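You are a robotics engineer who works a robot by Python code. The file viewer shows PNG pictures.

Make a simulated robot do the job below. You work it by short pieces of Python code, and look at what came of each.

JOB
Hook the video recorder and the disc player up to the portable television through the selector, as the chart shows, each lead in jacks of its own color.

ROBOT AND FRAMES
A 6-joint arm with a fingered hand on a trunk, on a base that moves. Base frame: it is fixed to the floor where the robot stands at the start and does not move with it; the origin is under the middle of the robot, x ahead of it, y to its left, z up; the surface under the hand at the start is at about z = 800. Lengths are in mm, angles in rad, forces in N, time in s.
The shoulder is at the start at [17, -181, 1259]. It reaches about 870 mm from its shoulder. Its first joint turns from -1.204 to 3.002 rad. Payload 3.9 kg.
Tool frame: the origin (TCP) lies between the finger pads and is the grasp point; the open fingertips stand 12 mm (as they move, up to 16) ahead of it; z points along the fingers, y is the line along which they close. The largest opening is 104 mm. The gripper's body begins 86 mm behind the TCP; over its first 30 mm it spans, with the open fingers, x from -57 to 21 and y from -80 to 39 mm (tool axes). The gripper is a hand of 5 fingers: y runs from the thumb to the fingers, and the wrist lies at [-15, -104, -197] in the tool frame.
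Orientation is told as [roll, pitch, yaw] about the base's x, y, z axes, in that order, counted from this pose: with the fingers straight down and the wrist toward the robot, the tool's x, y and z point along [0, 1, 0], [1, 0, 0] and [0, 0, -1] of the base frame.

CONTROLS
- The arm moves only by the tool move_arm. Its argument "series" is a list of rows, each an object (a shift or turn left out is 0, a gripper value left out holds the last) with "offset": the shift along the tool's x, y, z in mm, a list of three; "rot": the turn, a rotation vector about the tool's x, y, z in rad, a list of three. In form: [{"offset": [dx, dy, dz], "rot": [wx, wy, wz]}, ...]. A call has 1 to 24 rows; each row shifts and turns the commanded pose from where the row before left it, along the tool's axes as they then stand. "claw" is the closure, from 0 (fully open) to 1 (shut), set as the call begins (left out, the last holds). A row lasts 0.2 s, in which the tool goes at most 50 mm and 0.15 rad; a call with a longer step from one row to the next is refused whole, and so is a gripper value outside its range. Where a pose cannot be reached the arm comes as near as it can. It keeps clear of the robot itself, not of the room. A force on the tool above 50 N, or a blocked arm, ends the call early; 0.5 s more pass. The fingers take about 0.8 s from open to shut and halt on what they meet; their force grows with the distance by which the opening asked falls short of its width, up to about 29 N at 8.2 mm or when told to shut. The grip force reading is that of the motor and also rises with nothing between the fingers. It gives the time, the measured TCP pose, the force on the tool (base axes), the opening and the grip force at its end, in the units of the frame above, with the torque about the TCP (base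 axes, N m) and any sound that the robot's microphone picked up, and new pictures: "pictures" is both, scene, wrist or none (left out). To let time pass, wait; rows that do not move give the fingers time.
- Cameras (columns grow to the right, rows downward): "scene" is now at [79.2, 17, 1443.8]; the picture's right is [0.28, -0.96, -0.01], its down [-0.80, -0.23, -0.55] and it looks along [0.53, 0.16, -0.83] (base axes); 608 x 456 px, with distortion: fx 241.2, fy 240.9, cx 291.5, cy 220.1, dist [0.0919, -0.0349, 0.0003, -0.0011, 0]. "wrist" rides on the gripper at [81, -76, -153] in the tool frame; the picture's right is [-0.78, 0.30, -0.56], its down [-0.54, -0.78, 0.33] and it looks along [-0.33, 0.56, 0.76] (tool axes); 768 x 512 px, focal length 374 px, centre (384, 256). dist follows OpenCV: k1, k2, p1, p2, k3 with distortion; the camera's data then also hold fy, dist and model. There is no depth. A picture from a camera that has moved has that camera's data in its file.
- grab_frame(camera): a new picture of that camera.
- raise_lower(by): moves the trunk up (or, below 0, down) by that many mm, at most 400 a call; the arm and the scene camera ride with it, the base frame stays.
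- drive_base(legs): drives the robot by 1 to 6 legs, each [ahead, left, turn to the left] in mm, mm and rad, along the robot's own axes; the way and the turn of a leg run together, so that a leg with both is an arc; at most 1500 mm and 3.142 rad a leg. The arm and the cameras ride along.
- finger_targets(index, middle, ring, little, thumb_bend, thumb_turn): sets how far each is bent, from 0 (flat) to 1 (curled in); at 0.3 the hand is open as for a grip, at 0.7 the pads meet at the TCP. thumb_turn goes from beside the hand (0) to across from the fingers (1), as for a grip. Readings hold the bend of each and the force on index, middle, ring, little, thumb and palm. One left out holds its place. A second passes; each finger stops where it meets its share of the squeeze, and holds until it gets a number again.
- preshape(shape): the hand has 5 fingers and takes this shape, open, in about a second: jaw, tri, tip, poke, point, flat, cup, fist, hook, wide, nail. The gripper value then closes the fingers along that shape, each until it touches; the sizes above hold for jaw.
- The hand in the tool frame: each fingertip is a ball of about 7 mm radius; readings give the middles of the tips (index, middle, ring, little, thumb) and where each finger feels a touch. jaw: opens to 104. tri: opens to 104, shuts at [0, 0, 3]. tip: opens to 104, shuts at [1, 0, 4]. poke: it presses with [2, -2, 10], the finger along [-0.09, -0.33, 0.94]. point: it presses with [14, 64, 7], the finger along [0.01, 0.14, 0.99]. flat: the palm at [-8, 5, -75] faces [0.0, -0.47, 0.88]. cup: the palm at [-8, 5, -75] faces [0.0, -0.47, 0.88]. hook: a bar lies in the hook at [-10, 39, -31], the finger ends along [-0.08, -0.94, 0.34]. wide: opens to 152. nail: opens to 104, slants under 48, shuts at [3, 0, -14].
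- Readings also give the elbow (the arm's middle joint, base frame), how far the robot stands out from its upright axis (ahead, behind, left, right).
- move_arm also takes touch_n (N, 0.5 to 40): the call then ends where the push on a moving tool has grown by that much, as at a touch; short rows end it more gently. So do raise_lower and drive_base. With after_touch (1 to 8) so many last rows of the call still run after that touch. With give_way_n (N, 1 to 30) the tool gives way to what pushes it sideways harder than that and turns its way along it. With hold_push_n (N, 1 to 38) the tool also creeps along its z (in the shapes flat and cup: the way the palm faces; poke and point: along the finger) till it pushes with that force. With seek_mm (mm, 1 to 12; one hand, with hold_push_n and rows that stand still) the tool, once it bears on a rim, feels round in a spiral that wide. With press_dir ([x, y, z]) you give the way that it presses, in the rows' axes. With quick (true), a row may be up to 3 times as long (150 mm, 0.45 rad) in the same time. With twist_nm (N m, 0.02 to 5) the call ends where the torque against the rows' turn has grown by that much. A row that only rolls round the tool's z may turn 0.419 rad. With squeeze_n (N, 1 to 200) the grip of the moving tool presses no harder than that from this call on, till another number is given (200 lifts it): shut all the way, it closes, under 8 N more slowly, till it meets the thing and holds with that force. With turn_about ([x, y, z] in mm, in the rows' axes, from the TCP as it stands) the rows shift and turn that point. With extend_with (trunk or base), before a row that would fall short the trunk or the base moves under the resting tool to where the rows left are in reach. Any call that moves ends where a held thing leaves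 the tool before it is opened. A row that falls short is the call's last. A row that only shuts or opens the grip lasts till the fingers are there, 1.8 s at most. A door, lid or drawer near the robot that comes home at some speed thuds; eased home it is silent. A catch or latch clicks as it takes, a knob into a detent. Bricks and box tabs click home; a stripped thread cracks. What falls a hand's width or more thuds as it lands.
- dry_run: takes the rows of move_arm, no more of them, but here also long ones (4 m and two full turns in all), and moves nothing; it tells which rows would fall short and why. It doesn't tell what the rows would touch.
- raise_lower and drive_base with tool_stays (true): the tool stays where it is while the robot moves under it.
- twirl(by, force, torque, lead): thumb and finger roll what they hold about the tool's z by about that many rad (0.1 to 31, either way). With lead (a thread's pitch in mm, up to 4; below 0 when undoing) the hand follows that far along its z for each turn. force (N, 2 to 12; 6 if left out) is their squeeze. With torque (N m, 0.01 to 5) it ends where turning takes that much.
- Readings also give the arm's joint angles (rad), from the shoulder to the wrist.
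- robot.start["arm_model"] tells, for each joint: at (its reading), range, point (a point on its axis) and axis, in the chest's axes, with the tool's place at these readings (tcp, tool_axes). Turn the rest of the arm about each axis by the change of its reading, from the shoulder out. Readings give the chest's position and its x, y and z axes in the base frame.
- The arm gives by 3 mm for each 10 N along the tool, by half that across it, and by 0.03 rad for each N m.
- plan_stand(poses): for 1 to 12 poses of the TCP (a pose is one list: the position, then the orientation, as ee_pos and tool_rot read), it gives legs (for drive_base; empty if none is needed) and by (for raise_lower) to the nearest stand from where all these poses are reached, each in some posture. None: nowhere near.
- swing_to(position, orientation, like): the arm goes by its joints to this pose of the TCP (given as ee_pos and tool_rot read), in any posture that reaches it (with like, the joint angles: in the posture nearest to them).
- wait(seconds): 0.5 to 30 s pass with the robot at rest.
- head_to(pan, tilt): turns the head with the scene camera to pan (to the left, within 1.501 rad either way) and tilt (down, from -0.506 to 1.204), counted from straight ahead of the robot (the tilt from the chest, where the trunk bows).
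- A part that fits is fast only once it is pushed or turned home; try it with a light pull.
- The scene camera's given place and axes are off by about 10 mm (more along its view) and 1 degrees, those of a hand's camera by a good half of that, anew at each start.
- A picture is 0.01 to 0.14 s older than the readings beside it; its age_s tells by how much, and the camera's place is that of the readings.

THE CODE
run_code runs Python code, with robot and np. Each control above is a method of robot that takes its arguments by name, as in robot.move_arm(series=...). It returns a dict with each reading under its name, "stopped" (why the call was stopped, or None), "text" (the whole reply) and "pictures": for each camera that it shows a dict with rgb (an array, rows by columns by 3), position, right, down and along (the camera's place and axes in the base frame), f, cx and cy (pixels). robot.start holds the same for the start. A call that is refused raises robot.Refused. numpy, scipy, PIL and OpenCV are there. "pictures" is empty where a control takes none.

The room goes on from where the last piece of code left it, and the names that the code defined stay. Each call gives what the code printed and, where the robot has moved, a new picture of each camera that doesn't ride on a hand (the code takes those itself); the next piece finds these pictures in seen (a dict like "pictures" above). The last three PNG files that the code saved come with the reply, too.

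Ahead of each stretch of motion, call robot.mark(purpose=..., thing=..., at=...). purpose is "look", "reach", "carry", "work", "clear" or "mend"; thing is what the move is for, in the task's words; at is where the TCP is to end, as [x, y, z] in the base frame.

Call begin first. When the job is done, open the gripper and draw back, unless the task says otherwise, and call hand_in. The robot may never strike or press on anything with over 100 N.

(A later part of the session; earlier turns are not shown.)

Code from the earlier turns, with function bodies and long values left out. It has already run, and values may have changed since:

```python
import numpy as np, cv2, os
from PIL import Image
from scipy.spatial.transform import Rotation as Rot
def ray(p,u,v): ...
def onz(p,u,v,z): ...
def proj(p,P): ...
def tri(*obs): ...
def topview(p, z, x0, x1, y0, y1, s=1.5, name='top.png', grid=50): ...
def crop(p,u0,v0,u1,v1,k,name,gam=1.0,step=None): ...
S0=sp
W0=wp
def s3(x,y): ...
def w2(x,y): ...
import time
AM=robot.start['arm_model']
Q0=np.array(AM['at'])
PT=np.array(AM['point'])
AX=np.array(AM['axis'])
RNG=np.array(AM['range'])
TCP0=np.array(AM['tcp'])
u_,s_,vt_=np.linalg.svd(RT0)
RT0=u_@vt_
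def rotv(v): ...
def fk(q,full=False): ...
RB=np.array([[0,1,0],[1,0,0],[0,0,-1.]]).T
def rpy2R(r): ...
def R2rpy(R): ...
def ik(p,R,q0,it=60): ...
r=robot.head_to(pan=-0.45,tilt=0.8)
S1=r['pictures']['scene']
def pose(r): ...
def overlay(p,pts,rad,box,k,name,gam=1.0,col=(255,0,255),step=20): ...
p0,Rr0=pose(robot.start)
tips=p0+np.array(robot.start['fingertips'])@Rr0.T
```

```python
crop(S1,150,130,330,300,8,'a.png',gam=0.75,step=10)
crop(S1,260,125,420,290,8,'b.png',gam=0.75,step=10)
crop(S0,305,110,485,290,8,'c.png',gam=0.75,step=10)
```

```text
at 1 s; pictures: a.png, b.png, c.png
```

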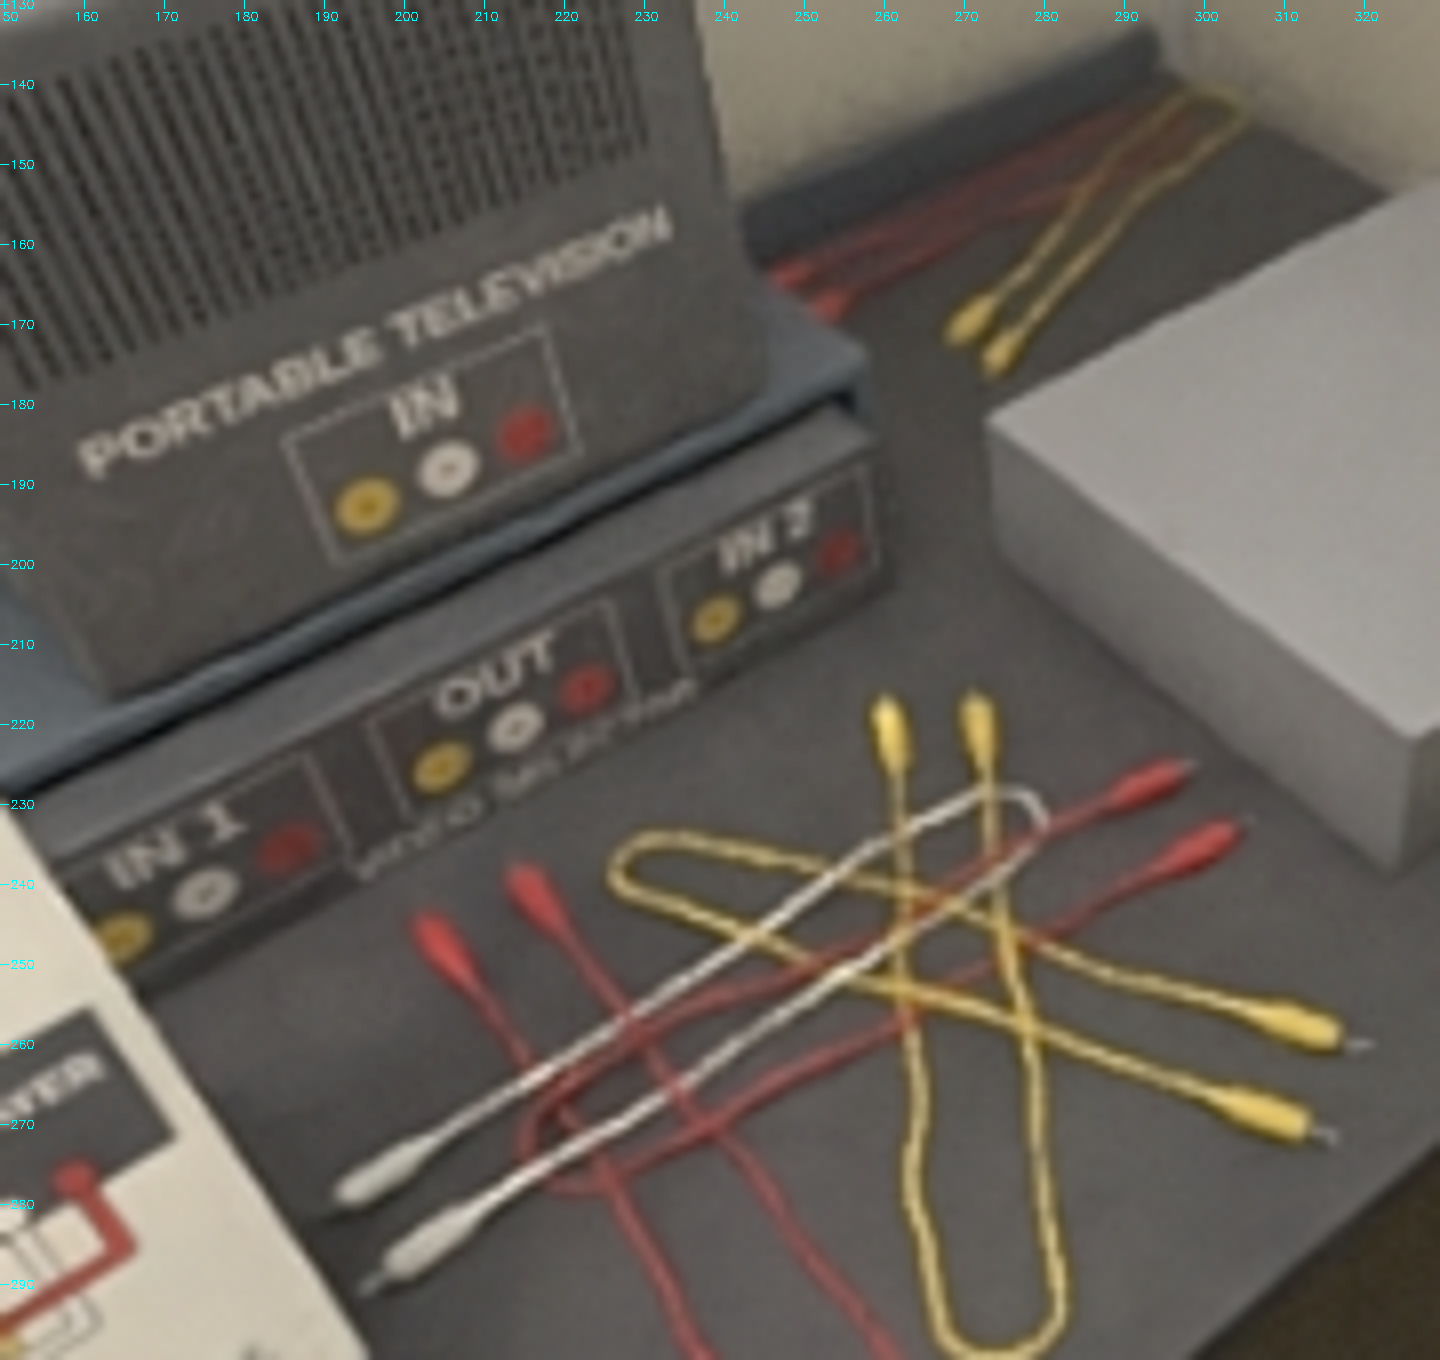

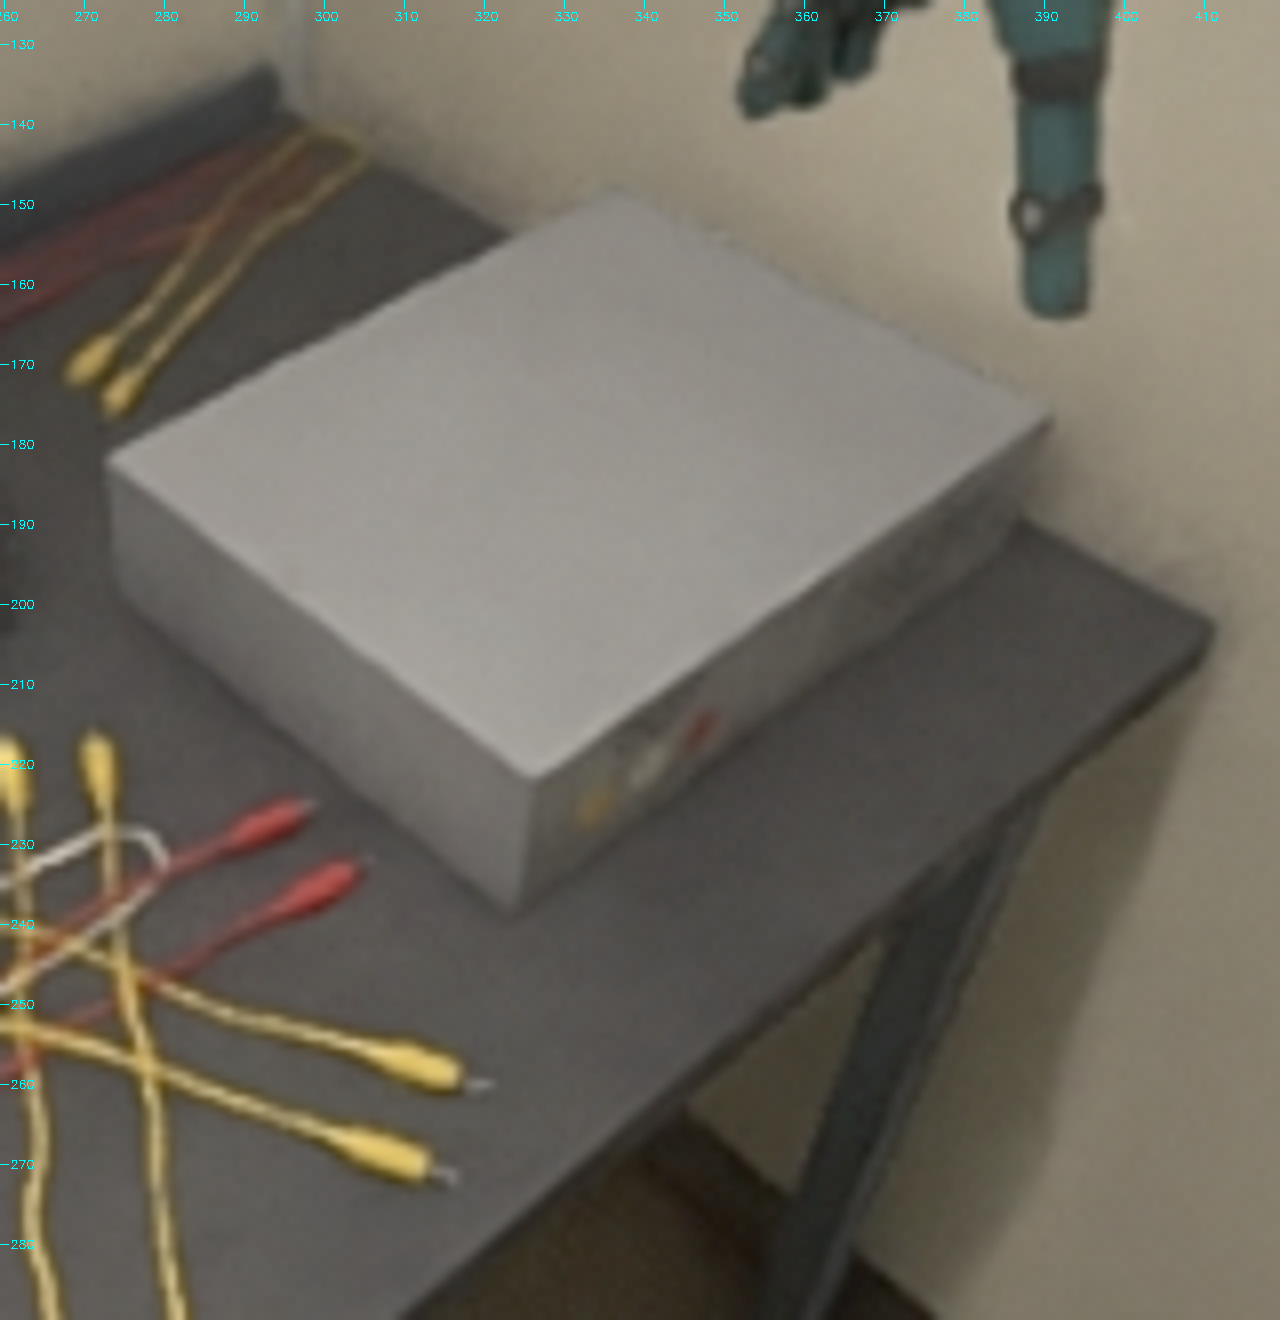

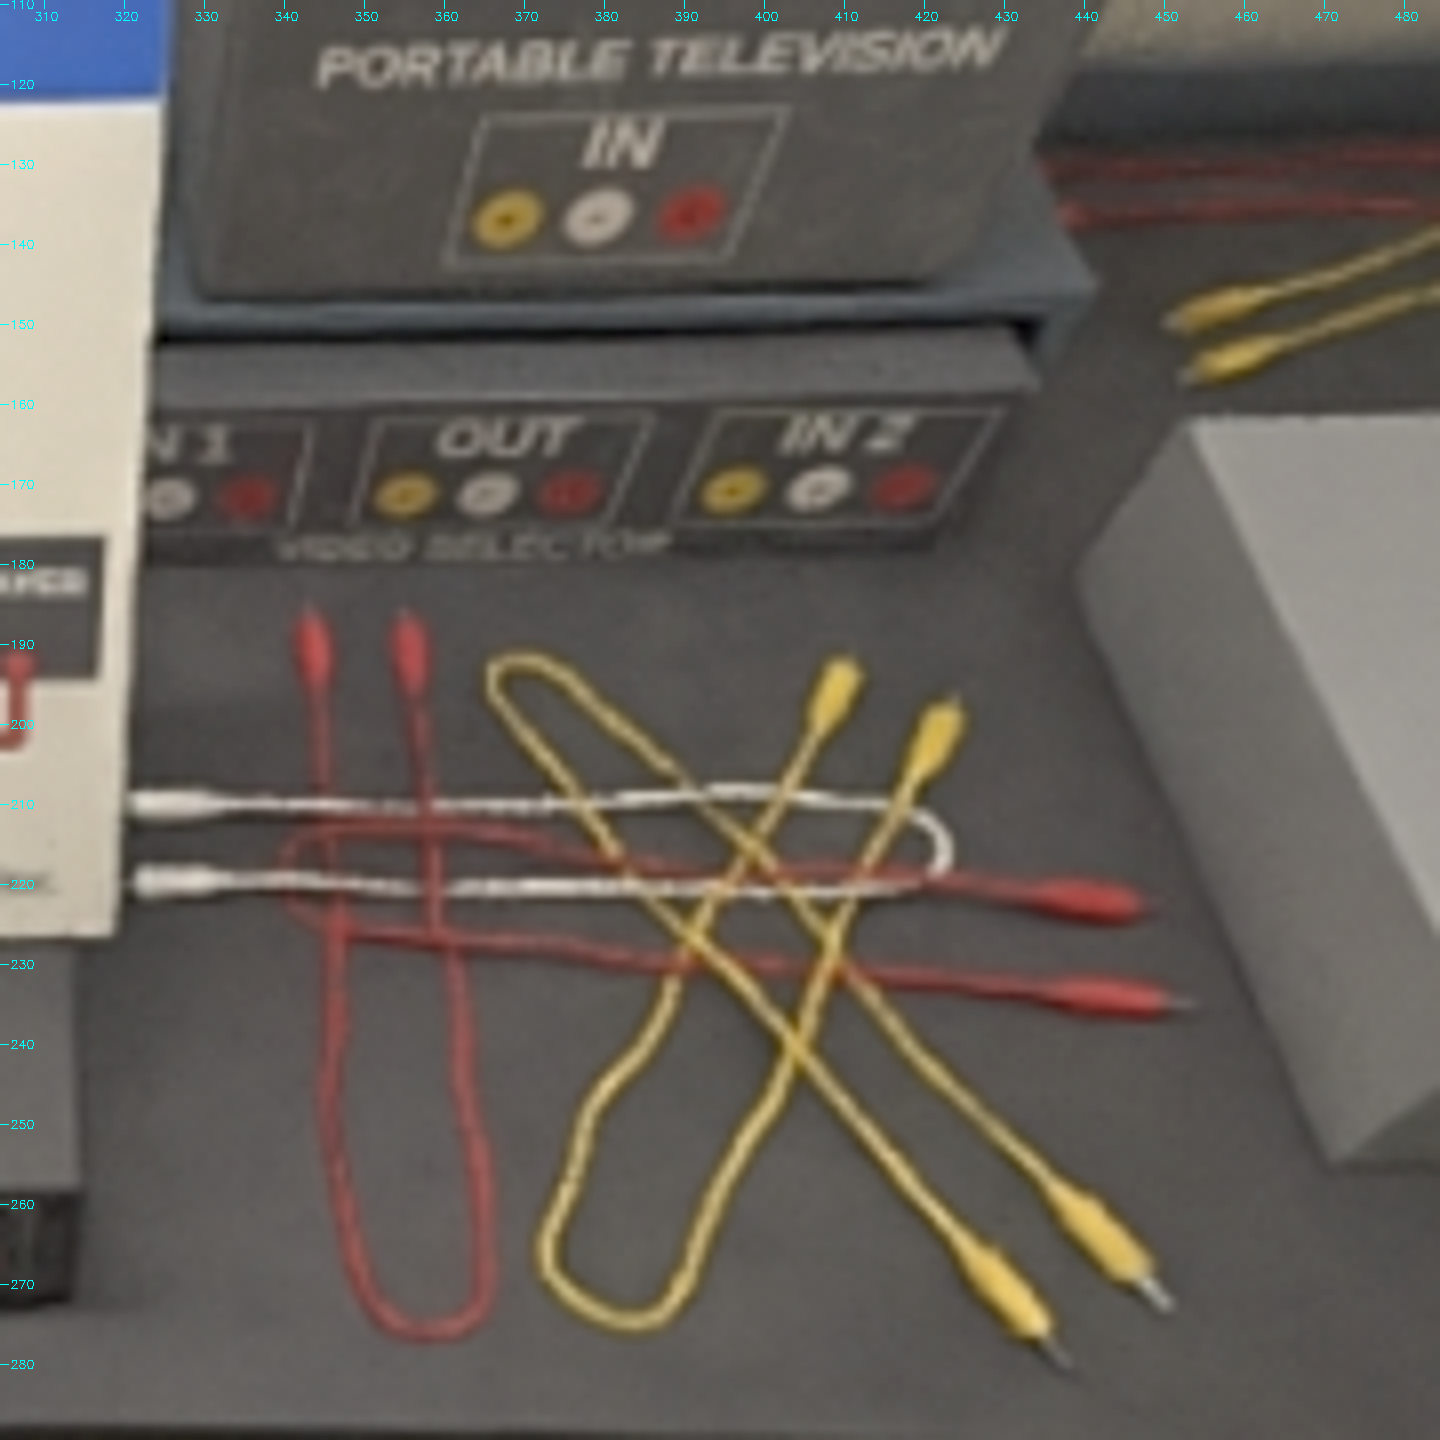

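```python
from scipy.optimize import least_squares
CAL={'s':np.zeros(6),'w':np.zeros(6)}
def kind(p): return 's' if 'dist' in p else 'w'
def cor(p,c=None):
    c=CAL[kind(p)] if c is None else c
    M=np.stack([p['right'],p['down'],p['along']],1)
    a,_,b=np.linalg.svd(M);M=a@b
    q=dict(p);q['position']=np.array(p['position'])+M@c[:3];M=M@rotv(c[3:6])
    q['right'],q['down'],q['along']=M.T
    return q
def cc(u0,v0,k): return lambda x,y:(u0+(x+.5)/k-.5,v0+(y+.5)/k-.5)
V={'S0':S0,'S1':S1,'W0':W0}
OBS=[] # view, name, u, v, sigma
KNOWN=[] # view, xyz, u, v, sigma
def add(view,f,d,sig=0.4):
    for n,xy in d.items(): OBS.append((view,n,*f(*xy),sig))
add('S1',cc(150,130,8),dict(tvY=(367,506),tvW=(448,468),tvR=(523,433),i1Y=(120,939),i1W=(206,893),i1R=(288,850),oY=(441,767),oW=(515,726),oR=(585,687),i2Y=(714,618),i2W=(778,585),i2R=(838,552),shFR=(866,352),selFRT=(876,437)))
add('S1',cc(260,125,8),dict(dBLT=(105,461),dFLT=(533,778),dFLB=(513,915),ytA=(457,1178),ytB=(492,1084),dY=(595,806),dW=(648,768),dR=(699,731)),0.6)
add('S0',cc(305,110,8),dict(tvY=(507,218),tvW=(599,217),tvR=(691,214),i1R=(247,497),oY=(406,495),oW=(487,494),oR=(568,492),i2Y=(732,490),i2W=(818,488),i2R=(903,487),shFR=(1098,284),selFRT=(1040,386)))
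add('S0',cc(305,110,8),dict(dBLT=(1188,422),dFLB=(1335,1163),ytA=(1070,1366),ytB=(1171,1308)),0.6)
add('S0',cc(290,90,5),dict(dFLT=(1012,751),dY=(1041,798),dW=(1113,799),dR=(1183,799)),0.6)
add('W0',cc(0,0,4),dict(oY=(127,128),oW=(265,193),oR=(396,255),i2Y=(628,363),i2W=(736,414),i2R=(837,462),shFR=(1047,340),selFRT=(955,403),dBLT=(1086,519)))
add('W0',cc(0,0,2),dict(dFLT=(434,626),dFLB=(406,652),ytA=(134,748),ytB=(235,723),dY=(488,662),dR=(594,684)),0.8)
KNOWN+= [('W0',tips[0],398,241.7,1),('W0',tips[1],419,257,1),('W0',tips[2],443.3,268.5,1.5),('W0',tips[4],334.5,463,3),('S1',tips[0],354.5,136.3,.7),('S1',tips[4],391.3,161,.7)]
PZ={'dFLB':(800,4),'ytA':(807,4),'ytB':(807,4)}
def BA(verbose=True,extra=None):
    names=sorted({o[1] for o in OBS});names=[n for n in names if sum(o[1]==n for o in OBS)>=2]
    ix={n:i for i,n in enumerate(names)}
    X0=np.array([tri(*[(cor(V[o[0]]),o[2],o[3]) for o in OBS if o[1]==n])[0] for n in names])
    byv={}
    for o in OBS:
        if o[1] in ix: byv.setdefault(o[0],[]).append(o)
    def res(x):
        c={'s':x[:6],'w':x[6:12]};X=x[12:].reshape(-1,3);out=[]
        cams={k:cor(V[k],c[kind(V[k])]) for k in set(byv)|{k[0] for k in KNOWN}}
        for k,os_ in byv.items():
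            uv=proj(cams[k],X[[ix[o[1]] for o in os_]])
            out.append(((uv-np.array([o[2:4] for o in os_]))/np.array([o[4] for o in os_])[:,None]).ravel())
        for k,P,u,v,s in KNOWN: out.append((proj(cams[k],P)[0]-[u,v])/s)
        out.append(x[:6]/[7,7,10,.012,.012,.012]);out.append(x[6:12]/[4,4,6,.007,.007,.007])
        out.append(np.array([(X[ix[n],2]-z)/s for n,(z,s) in PZ.items() if n in ix]))
        if extra: out.append(extra({n:X[i] for n,i in ix.items()}))
        return np.concatenate(out)
    sol=least_squares(res,np.r_[CAL['s'],CAL['w'],X0.ravel()],x_scale=np.r_[[5,5,5,.01,.01,.01]*2,np.ones(X0.size)*3],loss='soft_l1')
    CAL['s'],CAL['w']=sol.x[:6],sol.x[6:12]
    P=dict(zip(names,sol.x[12:].reshape(-1,3)))
    if verbose: print('rms',np.sqrt(np.mean(sol.fun**2)),CAL)
    return P
P=BA()
TH=0.25
def T(p): # base -> bench frame
    p=np.asarray(p,float);return p@rotv([0,0,TH])
def B(p): return np.asarray(p,float)@rotv([0,0,TH]).T
for n in P: print(n,P[n].round(1),T(P[n]).round(1))
```

```text
rms 0.44964136282677697 {'s': array([-0.472,  2.611, -3.933, -0.004, -0.002,  0.019]), 'w': array([ 2.467, -2.263, -2.417,  0.003,  0.004,  0.008])}
dBLT [ 758.3 -298.9  887.8] [ 660.8 -477.2  887.8]
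dFLB [ 495.3 -369.   800.6] [ 388.6 -480.   800.6]
dFLT [ 493.6 -368.8  887.7] [ 387.  -479.4  887.7]
dR [ 522.6 -479.1  837.5] [ 387.8 -593.5  837.5]
dW [ 503.1 -435.1  852.4] [ 379.8 -546.1  852.4]
dY [ 502.8 -410.5  840.6] [ 385.7 -522.2  840.6]
i1R [682.5  44.1 841.5] [ 672.2 -126.1  841.5]
i2R [ 753.5 -217.   839. ] [ 676.4 -396.7  839. ]
i2W [ 745.  -184.1  839.2] [ 676.3 -362.7  839.2]
i2Y [ 736.8 -150.7  838.8] [ 676.6 -328.3  838.8]
oR [719.5 -86.2 839. ] [ 675.8 -261.5  839. ]
oW [710.3 -53.4 839.7] [ 675.  -227.4  839.7]
oY [702.2 -20.3 839.2] [ 675.3 -193.4  839.2]
selFRT [ 759.9 -244.6  894.3] [ 675.8 -425.   894.3]
shFR [ 791.3 -256.6  914.9] [ 703.2 -444.4  914.9]
tvR [751.1 -96.2 955.7] [ 704.  -279.   955.7]
tvW [749.5 -64.3 950.4] [ 710.3 -247.8  950.4]
tvY [738.8 -30.8 952. ] [ 708.2 -212.7  952. ]
ytA [ 392.  -279.9  805.4] [ 310.5 -368.2  805.4]
ytB [ 420.7 -311.8  806.6] [ 330.5 -406.2  806.6]
at 1 s; pictures: none, as the robot has not moved
```

```python
def topT(p,z,u0,u1,v0,v1,s=1.5,name='top.png',grid=50,gam=0.8):
    p=cor(p)
    H=int((u1-u0)*s);W=int((v1-v0)*s)
    r,c=np.mgrid[0:H,0:W]
    Pp=B(np.stack([u1-r/s,v1-c/s,np.full(r.shape,z,float)],-1).reshape(-1,3))
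    uv=proj(p,Pp).reshape(H,W,2).astype(np.float32)
    uv[(((Pp-p['position'])@p['along'])<=0).reshape(H,W)]=-99
    im=cv2.remap(p['rgb'],uv[...,0],uv[...,1],cv2.INTER_CUBIC)
    im=np.ascontiguousarray((255*(im/255.)**gam).astype(np.uint8))
    if grid:
        for x in range(int(np.ceil(u0/grid))*grid,int(u1)+1,grid):
            for y in range(int(np.ceil(v0/grid))*grid,int(v1)+1,grid):
                cv2.drawMarker(im,(int((v1-y)*s),int((u1-x)*s)),(0,255,255),cv2.MARKER_CROSS,6,1)
            cv2.putText(im,str(x),(2,int((u1-x)*s)),0,0.45,(0,255,255),1)
        for y in range(int(np.ceil(v0/grid))*grid,int(v1)+1,grid):
            cv2.putText(im,str(y),(int((v1-y)*s)-12,12),0,0.4,(0,255,255),1)
    if name: Image.fromarray(im).save(name)
    return im
def onzT(p,u,v,z): return T(onz(cor(p),u,v,z))
def onuT(p,u,v,uu):
    o,d=ray(cor(p),u,v);o=T(o);d=T(d);return o+d*(uu-o[0])/d[0]
def onvT(p,u,v,vv):
    o,d=ray(cor(p),u,v);o=T(o);d=T(d);return o+d*(vv-o[1])/d[1]
f=cc(160,215,8);g=cc(0,0,2.5);h=cc(90,0,3)
rb=onzT(S0,*f(1232,462),800);print('rec FRB',rb,'FLB',onzT(S0,*f(200,462),800))
print('rec FRT',onuT(S0,*f(1242,350),rb[0]),'FLT',onuT(S0,*f(92,350),rb[0]))
for n,xy in dict(inY=(531,416),inW=(631,416),inR=(733,416),oY=(920,416),oW=(1022,416),oR=(1124,416)).items(): print(n,onuT(S0,*f(*xy),rb[0]))
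for n,a,b in [('chart TR',h(710,303),g(298,464)),('chart BR',h(688,681),g(489,749)),('TV FRT',h(1150,158),g(578,268)),('TV FLT',h(753,173),g(300,355)),('TV BRT',h(1055,35),g(478,206)),('TV BLT',h(735,48),g(226,265)),('rec FRT',f(1242,350),g(531,838))]:
    X,e=tri((cor(S0),*a),(cor(S1),*b));print(n,T(X),e)
print('TV FRT',onuT(S0,*h(1150,158),708),onuT(S0,*h(753,173),708))
print('chart BR',onzT(S0,*h(688,681),893),'BL',onzT(S0,*h(213,681),893),'foot',onzT(S0,*f(1148,127),888),onzT(S0,*f(128,130),888))
print('table FR',onzT(S1,*g(1028,510),800),'BR',onzT(S1,*g(742,348),800),'FL',onzT(S0,*h(170,863),800))
print('wall floor',onzT(S1,*g(1120,895),0),onzT(S1,*g(860,680),0),'leg',onzT(S1,*g(895,740),0))
print('gray', [onzT(S0,*xy,z) for xy in [(255,309),(375,336)] for z in (300,500,700)])
topT(S0,807,250,950,-900,400,1.2,'a.png')
topT(W0,807,250,950,-900,-150,1.6,'b.png')
```

```text
rec FRB [326.965 -43.848 800.   ] FLB [325.153 315.5   800.   ]
rec FRT [326.965 -42.148 893.087] FLT [326.965 314.229 889.597]
inY [326.965 192.341 836.599]
inW [326.965 158.927 836.789]
inR [326.965 124.751 837.118]
oY [326.965  62.043 838.105]
oW [326.965  27.929 838.861]
oR [326.965  -6.034 839.772]
chart TR [ 539.578  -55.123 1169.388] [0.1, 0.1]
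chart BR [406.713 -54.485 912.742] [0.1, 0.1]
TV FRT [ 718.216 -394.592 1162.974] [1.5, 1.5]
TV FLT [ 771.998 -106.936 1138.182] [2.9, 2.9]
TV BRT [ 933.552 -383.754 1171.513] [0.7, 0.7]
TV BLT [ 983.07  -103.775 1154.965] [0.9, 0.9]
rec FRT [338.239 -44.696 859.28 ] [3.7, 3.7]
TV FRT [ 708.    -387.665 1169.103] [ 708.     -96.599 1169.297]
chart BR [419.116 -56.409 893.   ] BL [416.979 366.915 893.   ] foot [409.994 -13.729 888.   ] [407.177 327.222 888.   ]
table FR [ 288.356 -855.849  800.   ] BR [ 950.763 -855.538  800.   ] FL [283.78  404.456 800.   ]
wall floor [-187.272 -904.619    0.   ] [ 490.977 -884.468    0.   ] leg [ 322.602 -819.925    0.   ]
gray [array([345.095, 195.558, 300.   ]), array([298.219, 160.925, 500.   ]), array([251.343, 126.292, 700.   ]), array([ 247.763, -323.746,  300.   ]), array([ 217.879, -267.722,  500.   ]), array([ 187.994, -211.697,  700.   ])]
at 1 s; pictures: a.png, b.png
```

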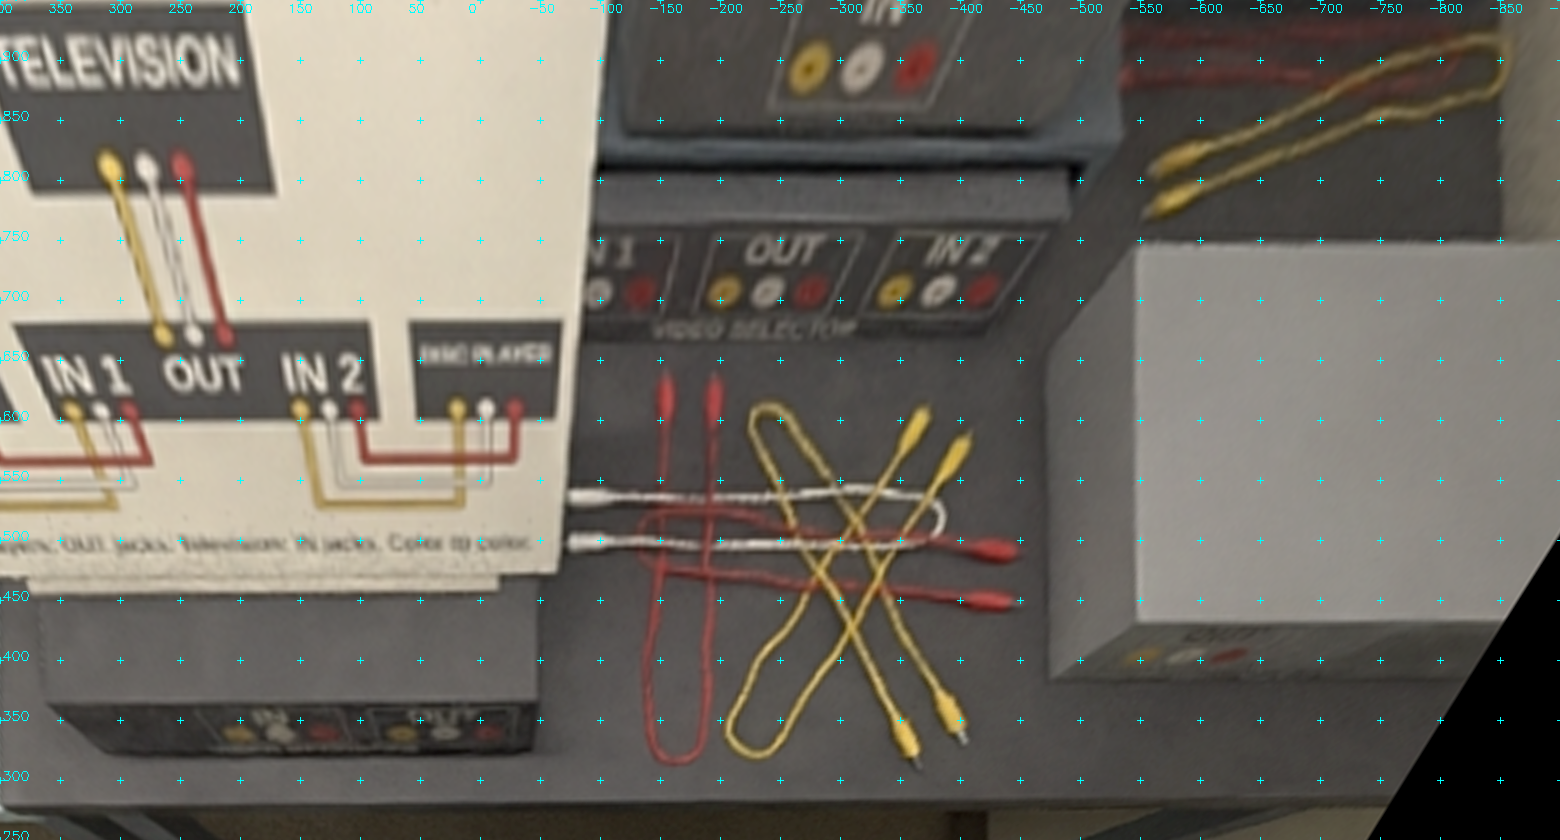

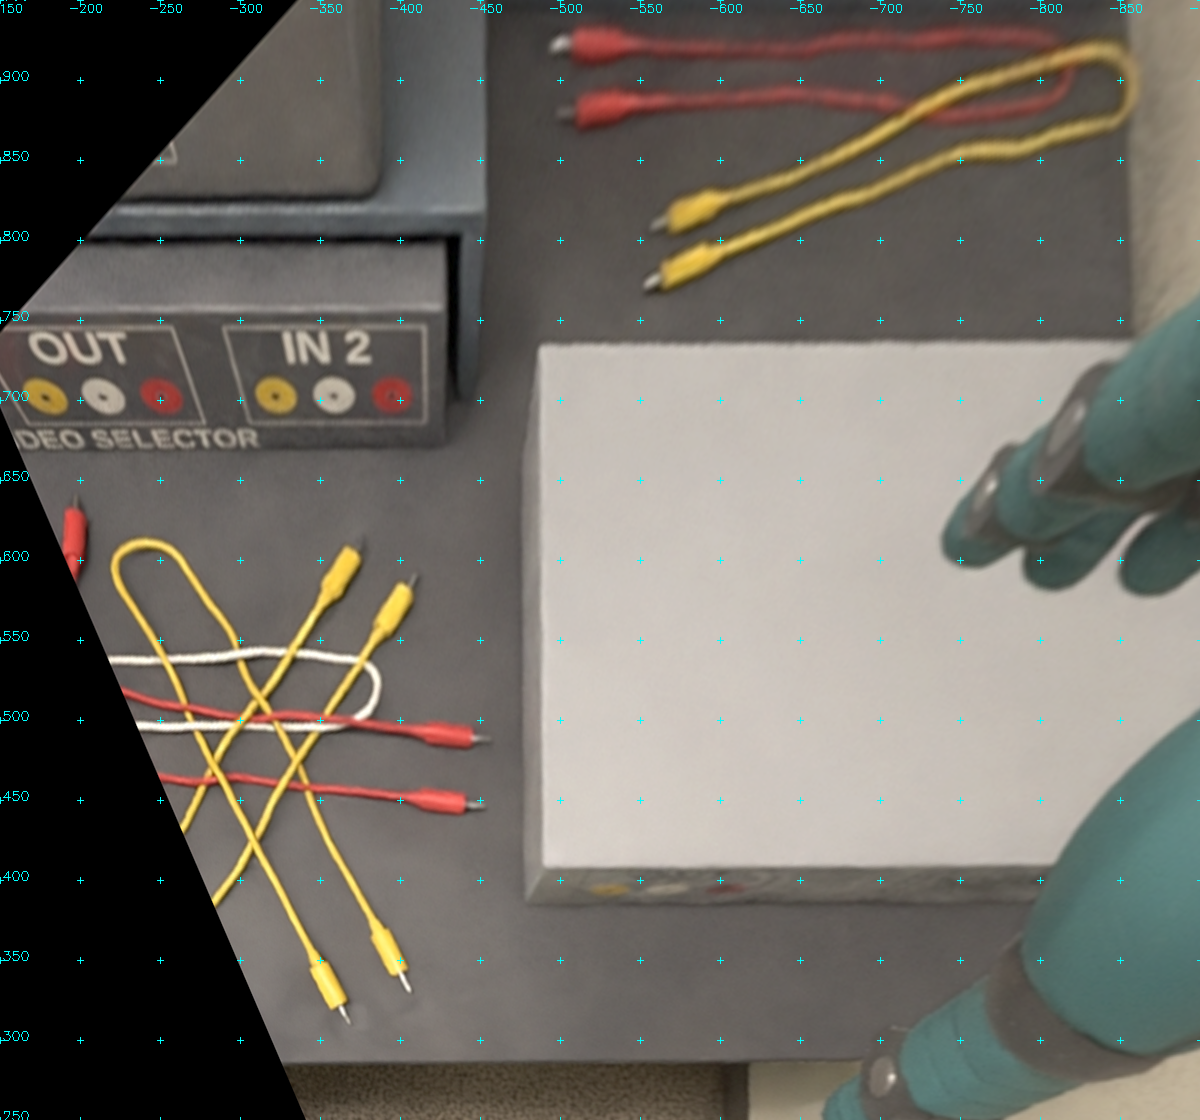

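```python
robot.mark(purpose='reach',thing='plug of a lead',at=[438.6,-423.2,1166.2])
r=robot.preshape(shape='tip')
print(r['text'])
S2=robot.grab_frame(camera='scene')['pictures']['scene'];W1=robot.grab_frame(camera='wrist')['pictures']['wrist']
p0,Rr0=pose(r);tp=p0+np.array(r['fingertips'])@Rr0.T
overlay(cor(W1),tp,7,(280,160,620,500),3.5,'a.png',gam=0.7)
overlay(cor(S2),tp,7,(335,50,445,175),9,'b.png',gam=0.6)
```

```text
t: 2.4
ee_pos: [438.5, -423.2, 1166.3]
tool_rot: [0.002, 0.0, -0.001]
force: [-0.5, 0.0, 1.0]
moment: [-0.03, 0.0, -0.01]
finger_gap: 103.3
finger_force: 0.1
shape: tip
bend: [0.31, 0.92, 0.93, 0.93, 0.3, 0.97]
finger forces: [0.0, 0.1, 0.0, 0.1, 0.0, 0.0]
fingertips: [[-0.7, 58.0, 3.6], [-8.4, -3.0, -45.3], [-25.2, -7.6, -52.3], [-36.8, -8.3, -56.5], [0.4, -58.8, 2.4]]
joint angles: [0.368, 1.497, 0.0, 2.115, 1.347, -1.351, 0.557]
elbow: [52.5, -512.7, 1244.3]
trunk travel left (down, up): [-362.0, 95.0]
robot x, y, heading: [-3.2, -0.5, -0.004]
stands out: [506.0, 284.0, 284.0, 585.0]
chest position: [-22.8, -5.6, 1258.9]
chest axes: [[0.9997, 0.0001, -0.0254], [0.0, 1.0, 0.004], [0.0254, -0.004, 0.9997]]
head pan, tilt: [-0.452, 0.799]
at 2 s; pictures: scene, a.png, b.png
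```

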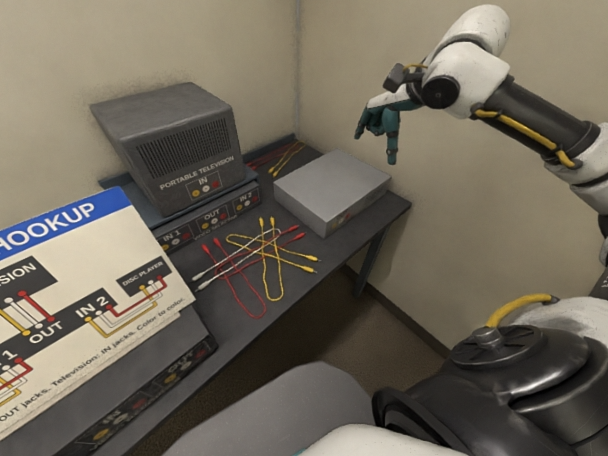

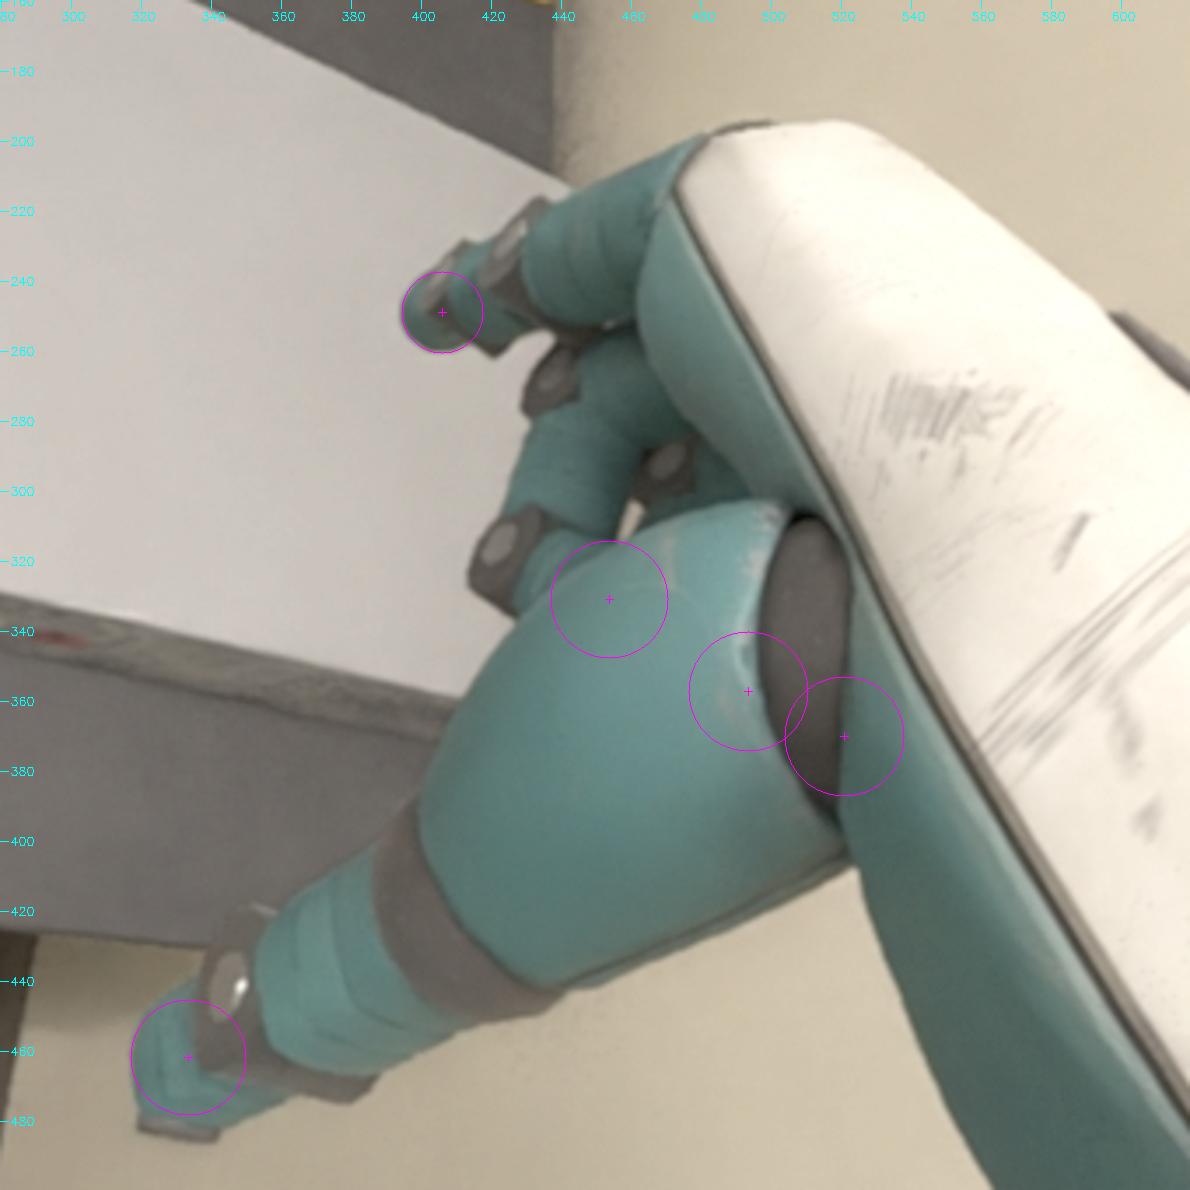

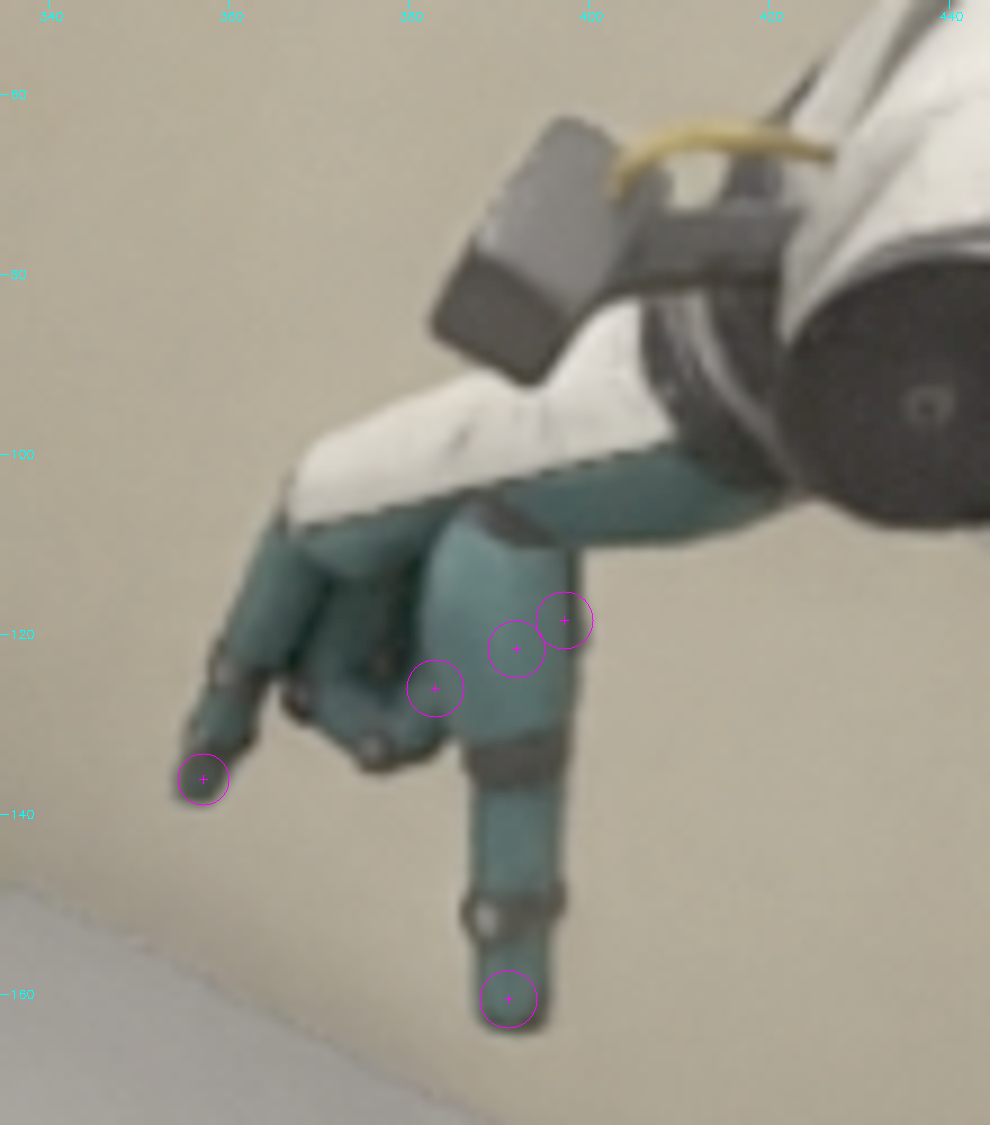

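```python
a=cc(280,160,3.5);b=cc(335,50,9)
for n,x,y in [('mPIP',(552,378),(296,697)),('mDIP',(496,545),(373,750)),('iPIP',(512,240),(222,660)),('tIP',(232,990),(487,917))]:
    X,e=tri((cor(W1),*a(*x)),(cor(S2),*b(*y)));print(n,(Rr0.T@(X-p0)).round(1),e)
c=cor(W1);o,d=ray(c,*a(668,462));o=Rr0.T@(o-p0);d=Rr0.T@d;print('ring PIP',o+d*(-20.5-o[0])/d[0])
def Rgrasp(yaw,t,roll=0,pitch=0):
    # plug axis at bench yaw; t = angle from tool x to the plug axis (45: family A, 135: family B); roll>0 leans the hand to the right
    a=np.array([np.cos(yaw+TH),np.sin(yaw+TH),0]);up=np.array([0,0,1.]);t=np.radians(t)
    x=np.cos(t)*a+np.sin(t)*up;z=np.sin(t)*a-np.cos(t)*up
    if np.cos(t)<0: x=np.cos(t)*a+np.sin(t)*up;z=np.sin(t)*a+np.cos(t)*up;x=np.cos(t)*a-np.sin(t)*up
    R=np.stack([x,np.cross(z,x),z],1)
    R=rotv(a*np.radians(roll))@R
    return rotv(np.cross(a,up)*np.radians(pitch))@R
def P6(pT,R): return [*B(pT).round(1),*R2rpy(R).round(4)]
for n,pT,yaw,t in [('backred A',(882,-525,810),np.pi/2,40),('backred B',(882,-525,810),np.pi/2,130),('backyel A',(785,-578,810),1.9,40),('in1Y B',(655,-57,839),0,130),('in1Y A',(655,-57,839),0,40),('recY B',(305,62,839),0,130),('recY A',(305,62,839),0,40)]:
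    R=Rgrasp(yaw,t)
    try:
        r=robot.plan_stand(poses=[P6(pT,R)]);print(n,{k:v for k,v in r.items() if k not in('pictures',)})
    except Exception as e: print(n,e)
```

```text
mPIP [ -4.5  34.9 -27.4] [0.6, 0.6]
mDIP [ -3.    5.4 -27.9] [0.3, 0.3]
iPIP [ 13.9  43.  -37.2] [1.0, 1.0]
tIP [  8.9 -53.  -18.3] [0.4, 0.4]
ring PIP [-20.5    26.327 -36.764]
backred A {'stopped': None, 'text': 'legs: [[300.0, -375.0, 0.0], [0.0, 0.0, 0.262]]\nby: -200.0', 'legs': [[300.0, -375.0, 0.0], [0.0, 0.0, 0.262]], 'by': -200.0}
backred B {'stopped': None, 'text': 'legs: None\nby: None', 'legs': None, 'by': None}
backyel A {'stopped': None, 'text': 'legs: [[300.0, -375.0, 0.0], [0.0, 0.0, 0.262]]\nby: -200.0', 'legs': [[300.0, -375.0, 0.0], [0.0, 0.0, 0.262]], 'by': -200.0}
in1Y B {'stopped': None, 'text': 'legs: []\nby: -200.0', 'legs': [], 'by': -200.0}
in1Y A {'stopped': None, 'text': 'legs: [[0.0, 0.0, 0.524]]\nby: -100.0', 'legs': [[0.0, 0.0, 0.524]], 'by': -100.0}
recY B {'stopped': None, 'text': 'legs: [[0.0, 150.0, 0.0]]\nby: 0.0', 'legs': [[0.0, 150.0, 0.0]], 'by': 0.0}
recY A {'stopped': None, 'text': 'legs: [[-150.0, 375.0, 0.0]]\nby: 0.0', 'legs': [[-150.0, 375.0, 0.0]], 'by': 0.0}
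at 2 s; pictures: scene
```

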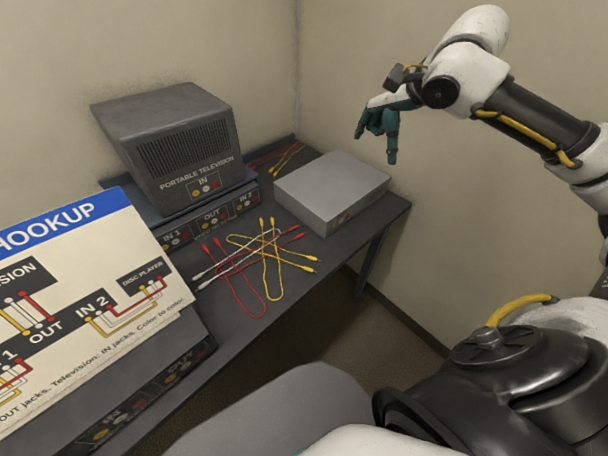

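```python
RTH=rotv([0,0,TH])
BOX={'table':([286,-856,770],[950,404,800]),'sel':([676,-425,800],[900,-29,894]),'shelf':([703,-446,800],[950,-10,915]),
'tv':([708,-392,915],[945,-97,1170]),'disc':([387,-850,800],[661,-479,888]),'rec':([327,-43,800],[610,315,891]),
'wallR':([-2000,-1200,0],[1200,-880,2500]),'wallB':([965,-1200,0],[1300,2000,2500]),'lip':([935,-856,800],[965,404,840]),'table2':([270,404,760],[965,1600,800])}
CH0=np.array([412.,0,891]);CH1=np.array([540.,0,1170]);CHV=[-55,368]
def sdist(Pt):
    out={}
    for n,(lo,hi) in BOX.items():
        lo=np.array(lo,float);hi=np.array(hi,float)
        d=np.maximum(lo-Pt,Pt-hi);out[n]=np.linalg.norm(np.maximum(d,0),axis=1)+np.minimum(d.max(1),0)
    e=(CH1-CH0);L=np.linalg.norm(e);e=e/L;nn=np.array([e[2],0,-e[0]]);q=Pt-CH0
    d=np.stack([np.maximum(-(q@e),q@e-L),np.maximum(CHV[0]-Pt[:,1],Pt[:,1]-CHV[1]),np.abs(q@nn)-3],1)
    out['chart']=np.linalg.norm(np.maximum(d,0),axis=1)+np.minimum(d.max(1),0)
    return out
def seg(a,b,r,n,name): return [(np.array(a,float)+(np.array(b,float)-np.array(a,float))*k,r,name) for k in np.linspace(0,1,n)]
def handsph(g=14):
    h=g/2+7;S=[]
    S+=[(np.array([0,h,4.]),7,'tip'),(np.array([0,-h,3.]),7,'tip')]
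    S+=seg([2,h+6,-12],[6,22+h*.36,-33],8.5,3,'idx')+seg([6,22+h*.36,-33],[9,32,-72],9.5,3,'idx')
    S+=seg([0,-h-3,-16],[0,-20-h*.5,-45],9.5,3,'thb')+seg([0,-20-h*.5,-45],[3,-38,-90],14,3,'thb')
    for x,pip,dip,tp_ in [(-10,(35,-27),(5,-28),(-3,-45)),(-27,(27,-36),(-2,-35),(-8,-52)),(-42,(16,-46),(-6,-42),(-8,-56))]:
        S+=seg([x,*pip],[x+1,*dip],8,3,'curl')+seg([x,*pip],[x-3,30 if x>-40 else 20,-72],9,3,'curl')
    for x in (6,-16,-43): S+=seg([x,24,-76],[x*.8-3,-40,-120],16,4,'palm')
    S+=seg([-15,-55,-132],[-15,-71,-153],36,2,'flange')+seg([-15,-85,-172],[-15,-134,-237],42,4,'wrist')
    S+=[(np.array([85,-83,-163.])+k*np.array([-.78,.3,-.56])*12,17,'cam') for k in(-1,1)]+seg([70,-85,-165],[25,-75,-155],12,3,'cam')
    return np.array([s[0] for s in S]),np.array([s[1] for s in S]),[s[2] for s in S]
def armsph(q):
    p,R,pts,axs=fk(q,True)
    w=R@np.array([-15,-104,-197.])+p
    f0=pts[4];fa=axs[4]/np.linalg.norm(axs[4]);f1=f0+fa*((w-f0)@fa);hd=(f1-w)/np.linalg.norm(f1-w)
    S=seg(f0,f1,42,6,'fore')+[(f1+hd*35,26,'hub'),(f1-hd*25,42,'hub')]+seg(pts[3],f0,56,3,'elbow')+[(pts[3],70,'elbow')]+seg(pts[1],pts[3],58,5,'upper')
    return np.array([s[0] for s in S]),np.array([s[1] for s in S]),[s[2] for s in S]
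def chest_of(r): return np.array(r['chest position'],float),np.array(r['chest axes'],float).T
def chest_at(u,v,hd,dz=0):
    Rz=rotv([0,0,hd+TH]);return B([u,v,0])+Rz@np.array([-19.6,-5,1259+dz]),Rz@rotv([0,0.0255,0])
def clearance(p,R,q=None,ch=None,g=14,skip=()):
    c,rad,nm=handsph(g);Pw=p+c@R.T;rad=list(rad);nm=list(nm)
    if q is not None:
        c2,r2,n2=armsph(q);Pw=np.vstack([Pw,ch[0]+c2@ch[1].T]);rad+=list(r2);nm+=n2
    D=sdist(T(Pw));best=[]
    for k,d in D.items():
        d=d-np.array(rad)
        for i in range(len(d)):
            if (nm[i],k) in skip or (nm[i],'*') in skip: d[i]=999
        i=d.argmin();best.append((round(float(d[i]),0),nm[i],k))
    return sorted(best)
def ikw(p,R,ch,q0,it=60): return ik(ch[1].T@(p-ch[0]),ch[1].T@R,q0,it)
SEEDS=[np.array([a,b,0,1.3,c,d,e]) for a,b in[(0.5,0.3)] for c,d,e in [(0,-1,0),(0,1,0),(1.5,-1,-1.5),(1.5,1,-1.5),(-1.5,-1,1.5),(-1.5,1,1.5),(1.5,-1,1.5),(1.5,1,1.5),(-1.5,-1,-1.5),(-1.5,1,-1.5),(2.6,1,0),(-2.6,1,0),(2.6,-1,0),(-2.6,-1,0)]]
def allik(p,R,ch):
    out=[]
    for s in SEEDS:
        q,e=ikw(p,R,ch,s,40)
        if e<0.5 and not any(np.abs(q-o).max()<0.05 for o in out): out.append(q)
    return out
print(np.array(r0['chest axes']) if (r0:=robot.start) else 0)
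SK=(('tip','*'),('idx','table'),('thb','table'),('curl','table'))
PC=np.array([0,0,4.])
def tcp(pT,R): return B(pT)-R@PC
TG={'red1':((615,-155,807),0),'in1Y':((655,-57,839),0),'in1R':((655,-125,839),0),'outW':((655,-227,839),0),'in2R':((655,-397,839),0),'tvW':((687,-246,952),0),'discY':((366,-524,839),0),'discR':((366,-592,839),0),'recY':((306,62,839),0),'recR':((306,-6,839),0),
'yel2':((590,-362,807),-.52),'red2':((450,-425,807),-1.65),'yel1':((335,-355,807),-2.68),'wh1':((498,-90,807),1.57)}
t0=time.time()
ch=chest_at(30,-130,0,-60)
for n,(pT,yaw) in TG.items():
    for t in (140,40):
        R=Rgrasp(yaw,t);p=tcp(pT,R)
        for q in allik(p,R,ch): print(n,t,q.round(2),clearance(p,R,q,ch,skip=SK)[:2])
print(time.time()-t0)
```

```text
[[ 1.     0.    -0.025]
 [ 0.     1.     0.004]
 [ 0.025 -0.004  1.   ]]
red1 140 [ 0.39 -0.29  0.    1.6   0.38 -1.34 -1.76] [(48.0, 'palm', 'table'), (51.0, 'curl', 'sel')]
red1 140 [ 0.41 -0.01  0.    1.37 -2.44  1.17  1.25] [(37.0, 'elbow', 'table'), (51.0, 'curl', 'sel')]
in1Y 140 [ 0.58 -0.22  0.    1.18 -2.66  1.11  1.31] [(-11.0, 'palm', 'rec'), (12.0, 'curl', 'sel')]
in1R 140 [ 0.55 -0.34  0.    1.45  0.33 -1.31 -1.72] [(12.0, 'curl', 'sel'), (38.0, 'curl', 'shelf')]
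in1R 140 [ 0.56 -0.08  0.    1.24 -2.51  1.17  1.28] [(12.0, 'curl', 'sel'), (38.0, 'curl', 'shelf')]
outW 140 [ 0.53 -0.08  0.    1.53  0.58 -1.39 -1.71] [(12.0, 'curl', 'sel'), (38.0, 'curl', 'shelf')]
outW 140 [ 0.55  0.14  0.    1.24 -2.28  1.21  1.22] [(12.0, 'curl', 'sel'), (38.0, 'curl', 'shelf')]
outW 40 [ 0.47 -0.38  0.    1.5   2.09  1.33 -1.35] [(-1.0, 'wrist', 'chart'), (21.0, 'idx', 'sel')]
in2R 140 [ 0.56  0.35  0.    1.42  1.03 -1.36 -1.8 ] [(-4.0, 'cam', 'disc'), (12.0, 'curl', 'sel')]
in2R 140 [ 0.6   0.46  0.    1.   -1.92  1.24  0.96] [(-4.0, 'cam', 'disc'), (12.0, 'curl', 'sel')]
in2R 40 [ 0.47 -0.15  0.    1.31 -0.87 -1.19  1.93] [(21.0, 'idx', 'sel'), (38.0, 'curl', 'disc')]
in2R 40 [ 0.45  0.08  0.    1.6   2.57  1.38 -1.42] [(21.0, 'idx', 'sel'), (38.0, 'curl', 'disc')]
tvW 140 [ 0.76 -0.03  0.    1.53  0.62 -1.56 -1.57] [(11.0, 'curl', 'tv'), (47.0, 'idx', 'shelf')]
tvW 140 [ 0.78  0.19  0.    1.23 -2.28  1.39  1.35] [(11.0, 'curl', 'tv'), (47.0, 'idx', 'shelf')]
tvW 40 [ 0.68 -0.34  0.    1.55  2.16  1.53 -1.53] [(15.0, 'wrist', 'chart'), (21.0, 'idx', 'tv')]
discY 40 [-0.51  0.44  0.    2.28 -0.46 -1.33  2.15] [(21.0, 'idx', 'disc'), (57.0, 'palm', 'table')]
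yel2 140 [ 0.21  0.08  0.    1.83  0.37 -1.15 -1.26] [(48.0, 'palm', 'table'), (68.0, 'curl', 'sel')]
yel2 140 [ 0.23  0.41  0.    1.6  -2.4   0.94  1.79] [(16.0, 'fore', 'disc'), (48.0, 'palm', 'table')]
yel2 40 [ 0.48 -0.31  0.    1.1  -1.18 -1.54  2.48] [(25.0, 'palm', 'table'), (73.0, 'hub', 'rec')]
yel2 40 [ 0.44 -0.19  0.    1.52  2.06  1.66 -1.02] [(25.0, 'palm', 'table'), (77.0, 'wrist', 'chart')]
red2 140 [-0.   -0.24  0.    1.9  -0.84 -1.16 -0.21] [(44.0, 'curl', 'disc'), (48.0, 'palm', 'table')]
red2 140 [-0.01  0.2   0.    2.16  2.7   1.47  2.95] [(44.0, 'curl', 'disc'), (48.0, 'palm', 'table')]
yel1 140 [ 0.05 -0.37  0.    2.09  1.73  1.9  -2.92] [(48.0, 'palm', 'table'), (85.0, 'wrist', 'chart')]
wh1 40 [ 0.09 -0.1   0.    1.75 -2.62  1.13 -2.98] [(25.0, 'palm', 'table'), (47.0, 'idx', 'rec')]
7.356341361999512
at 2 s; pictures: none, as the robot has not moved
```

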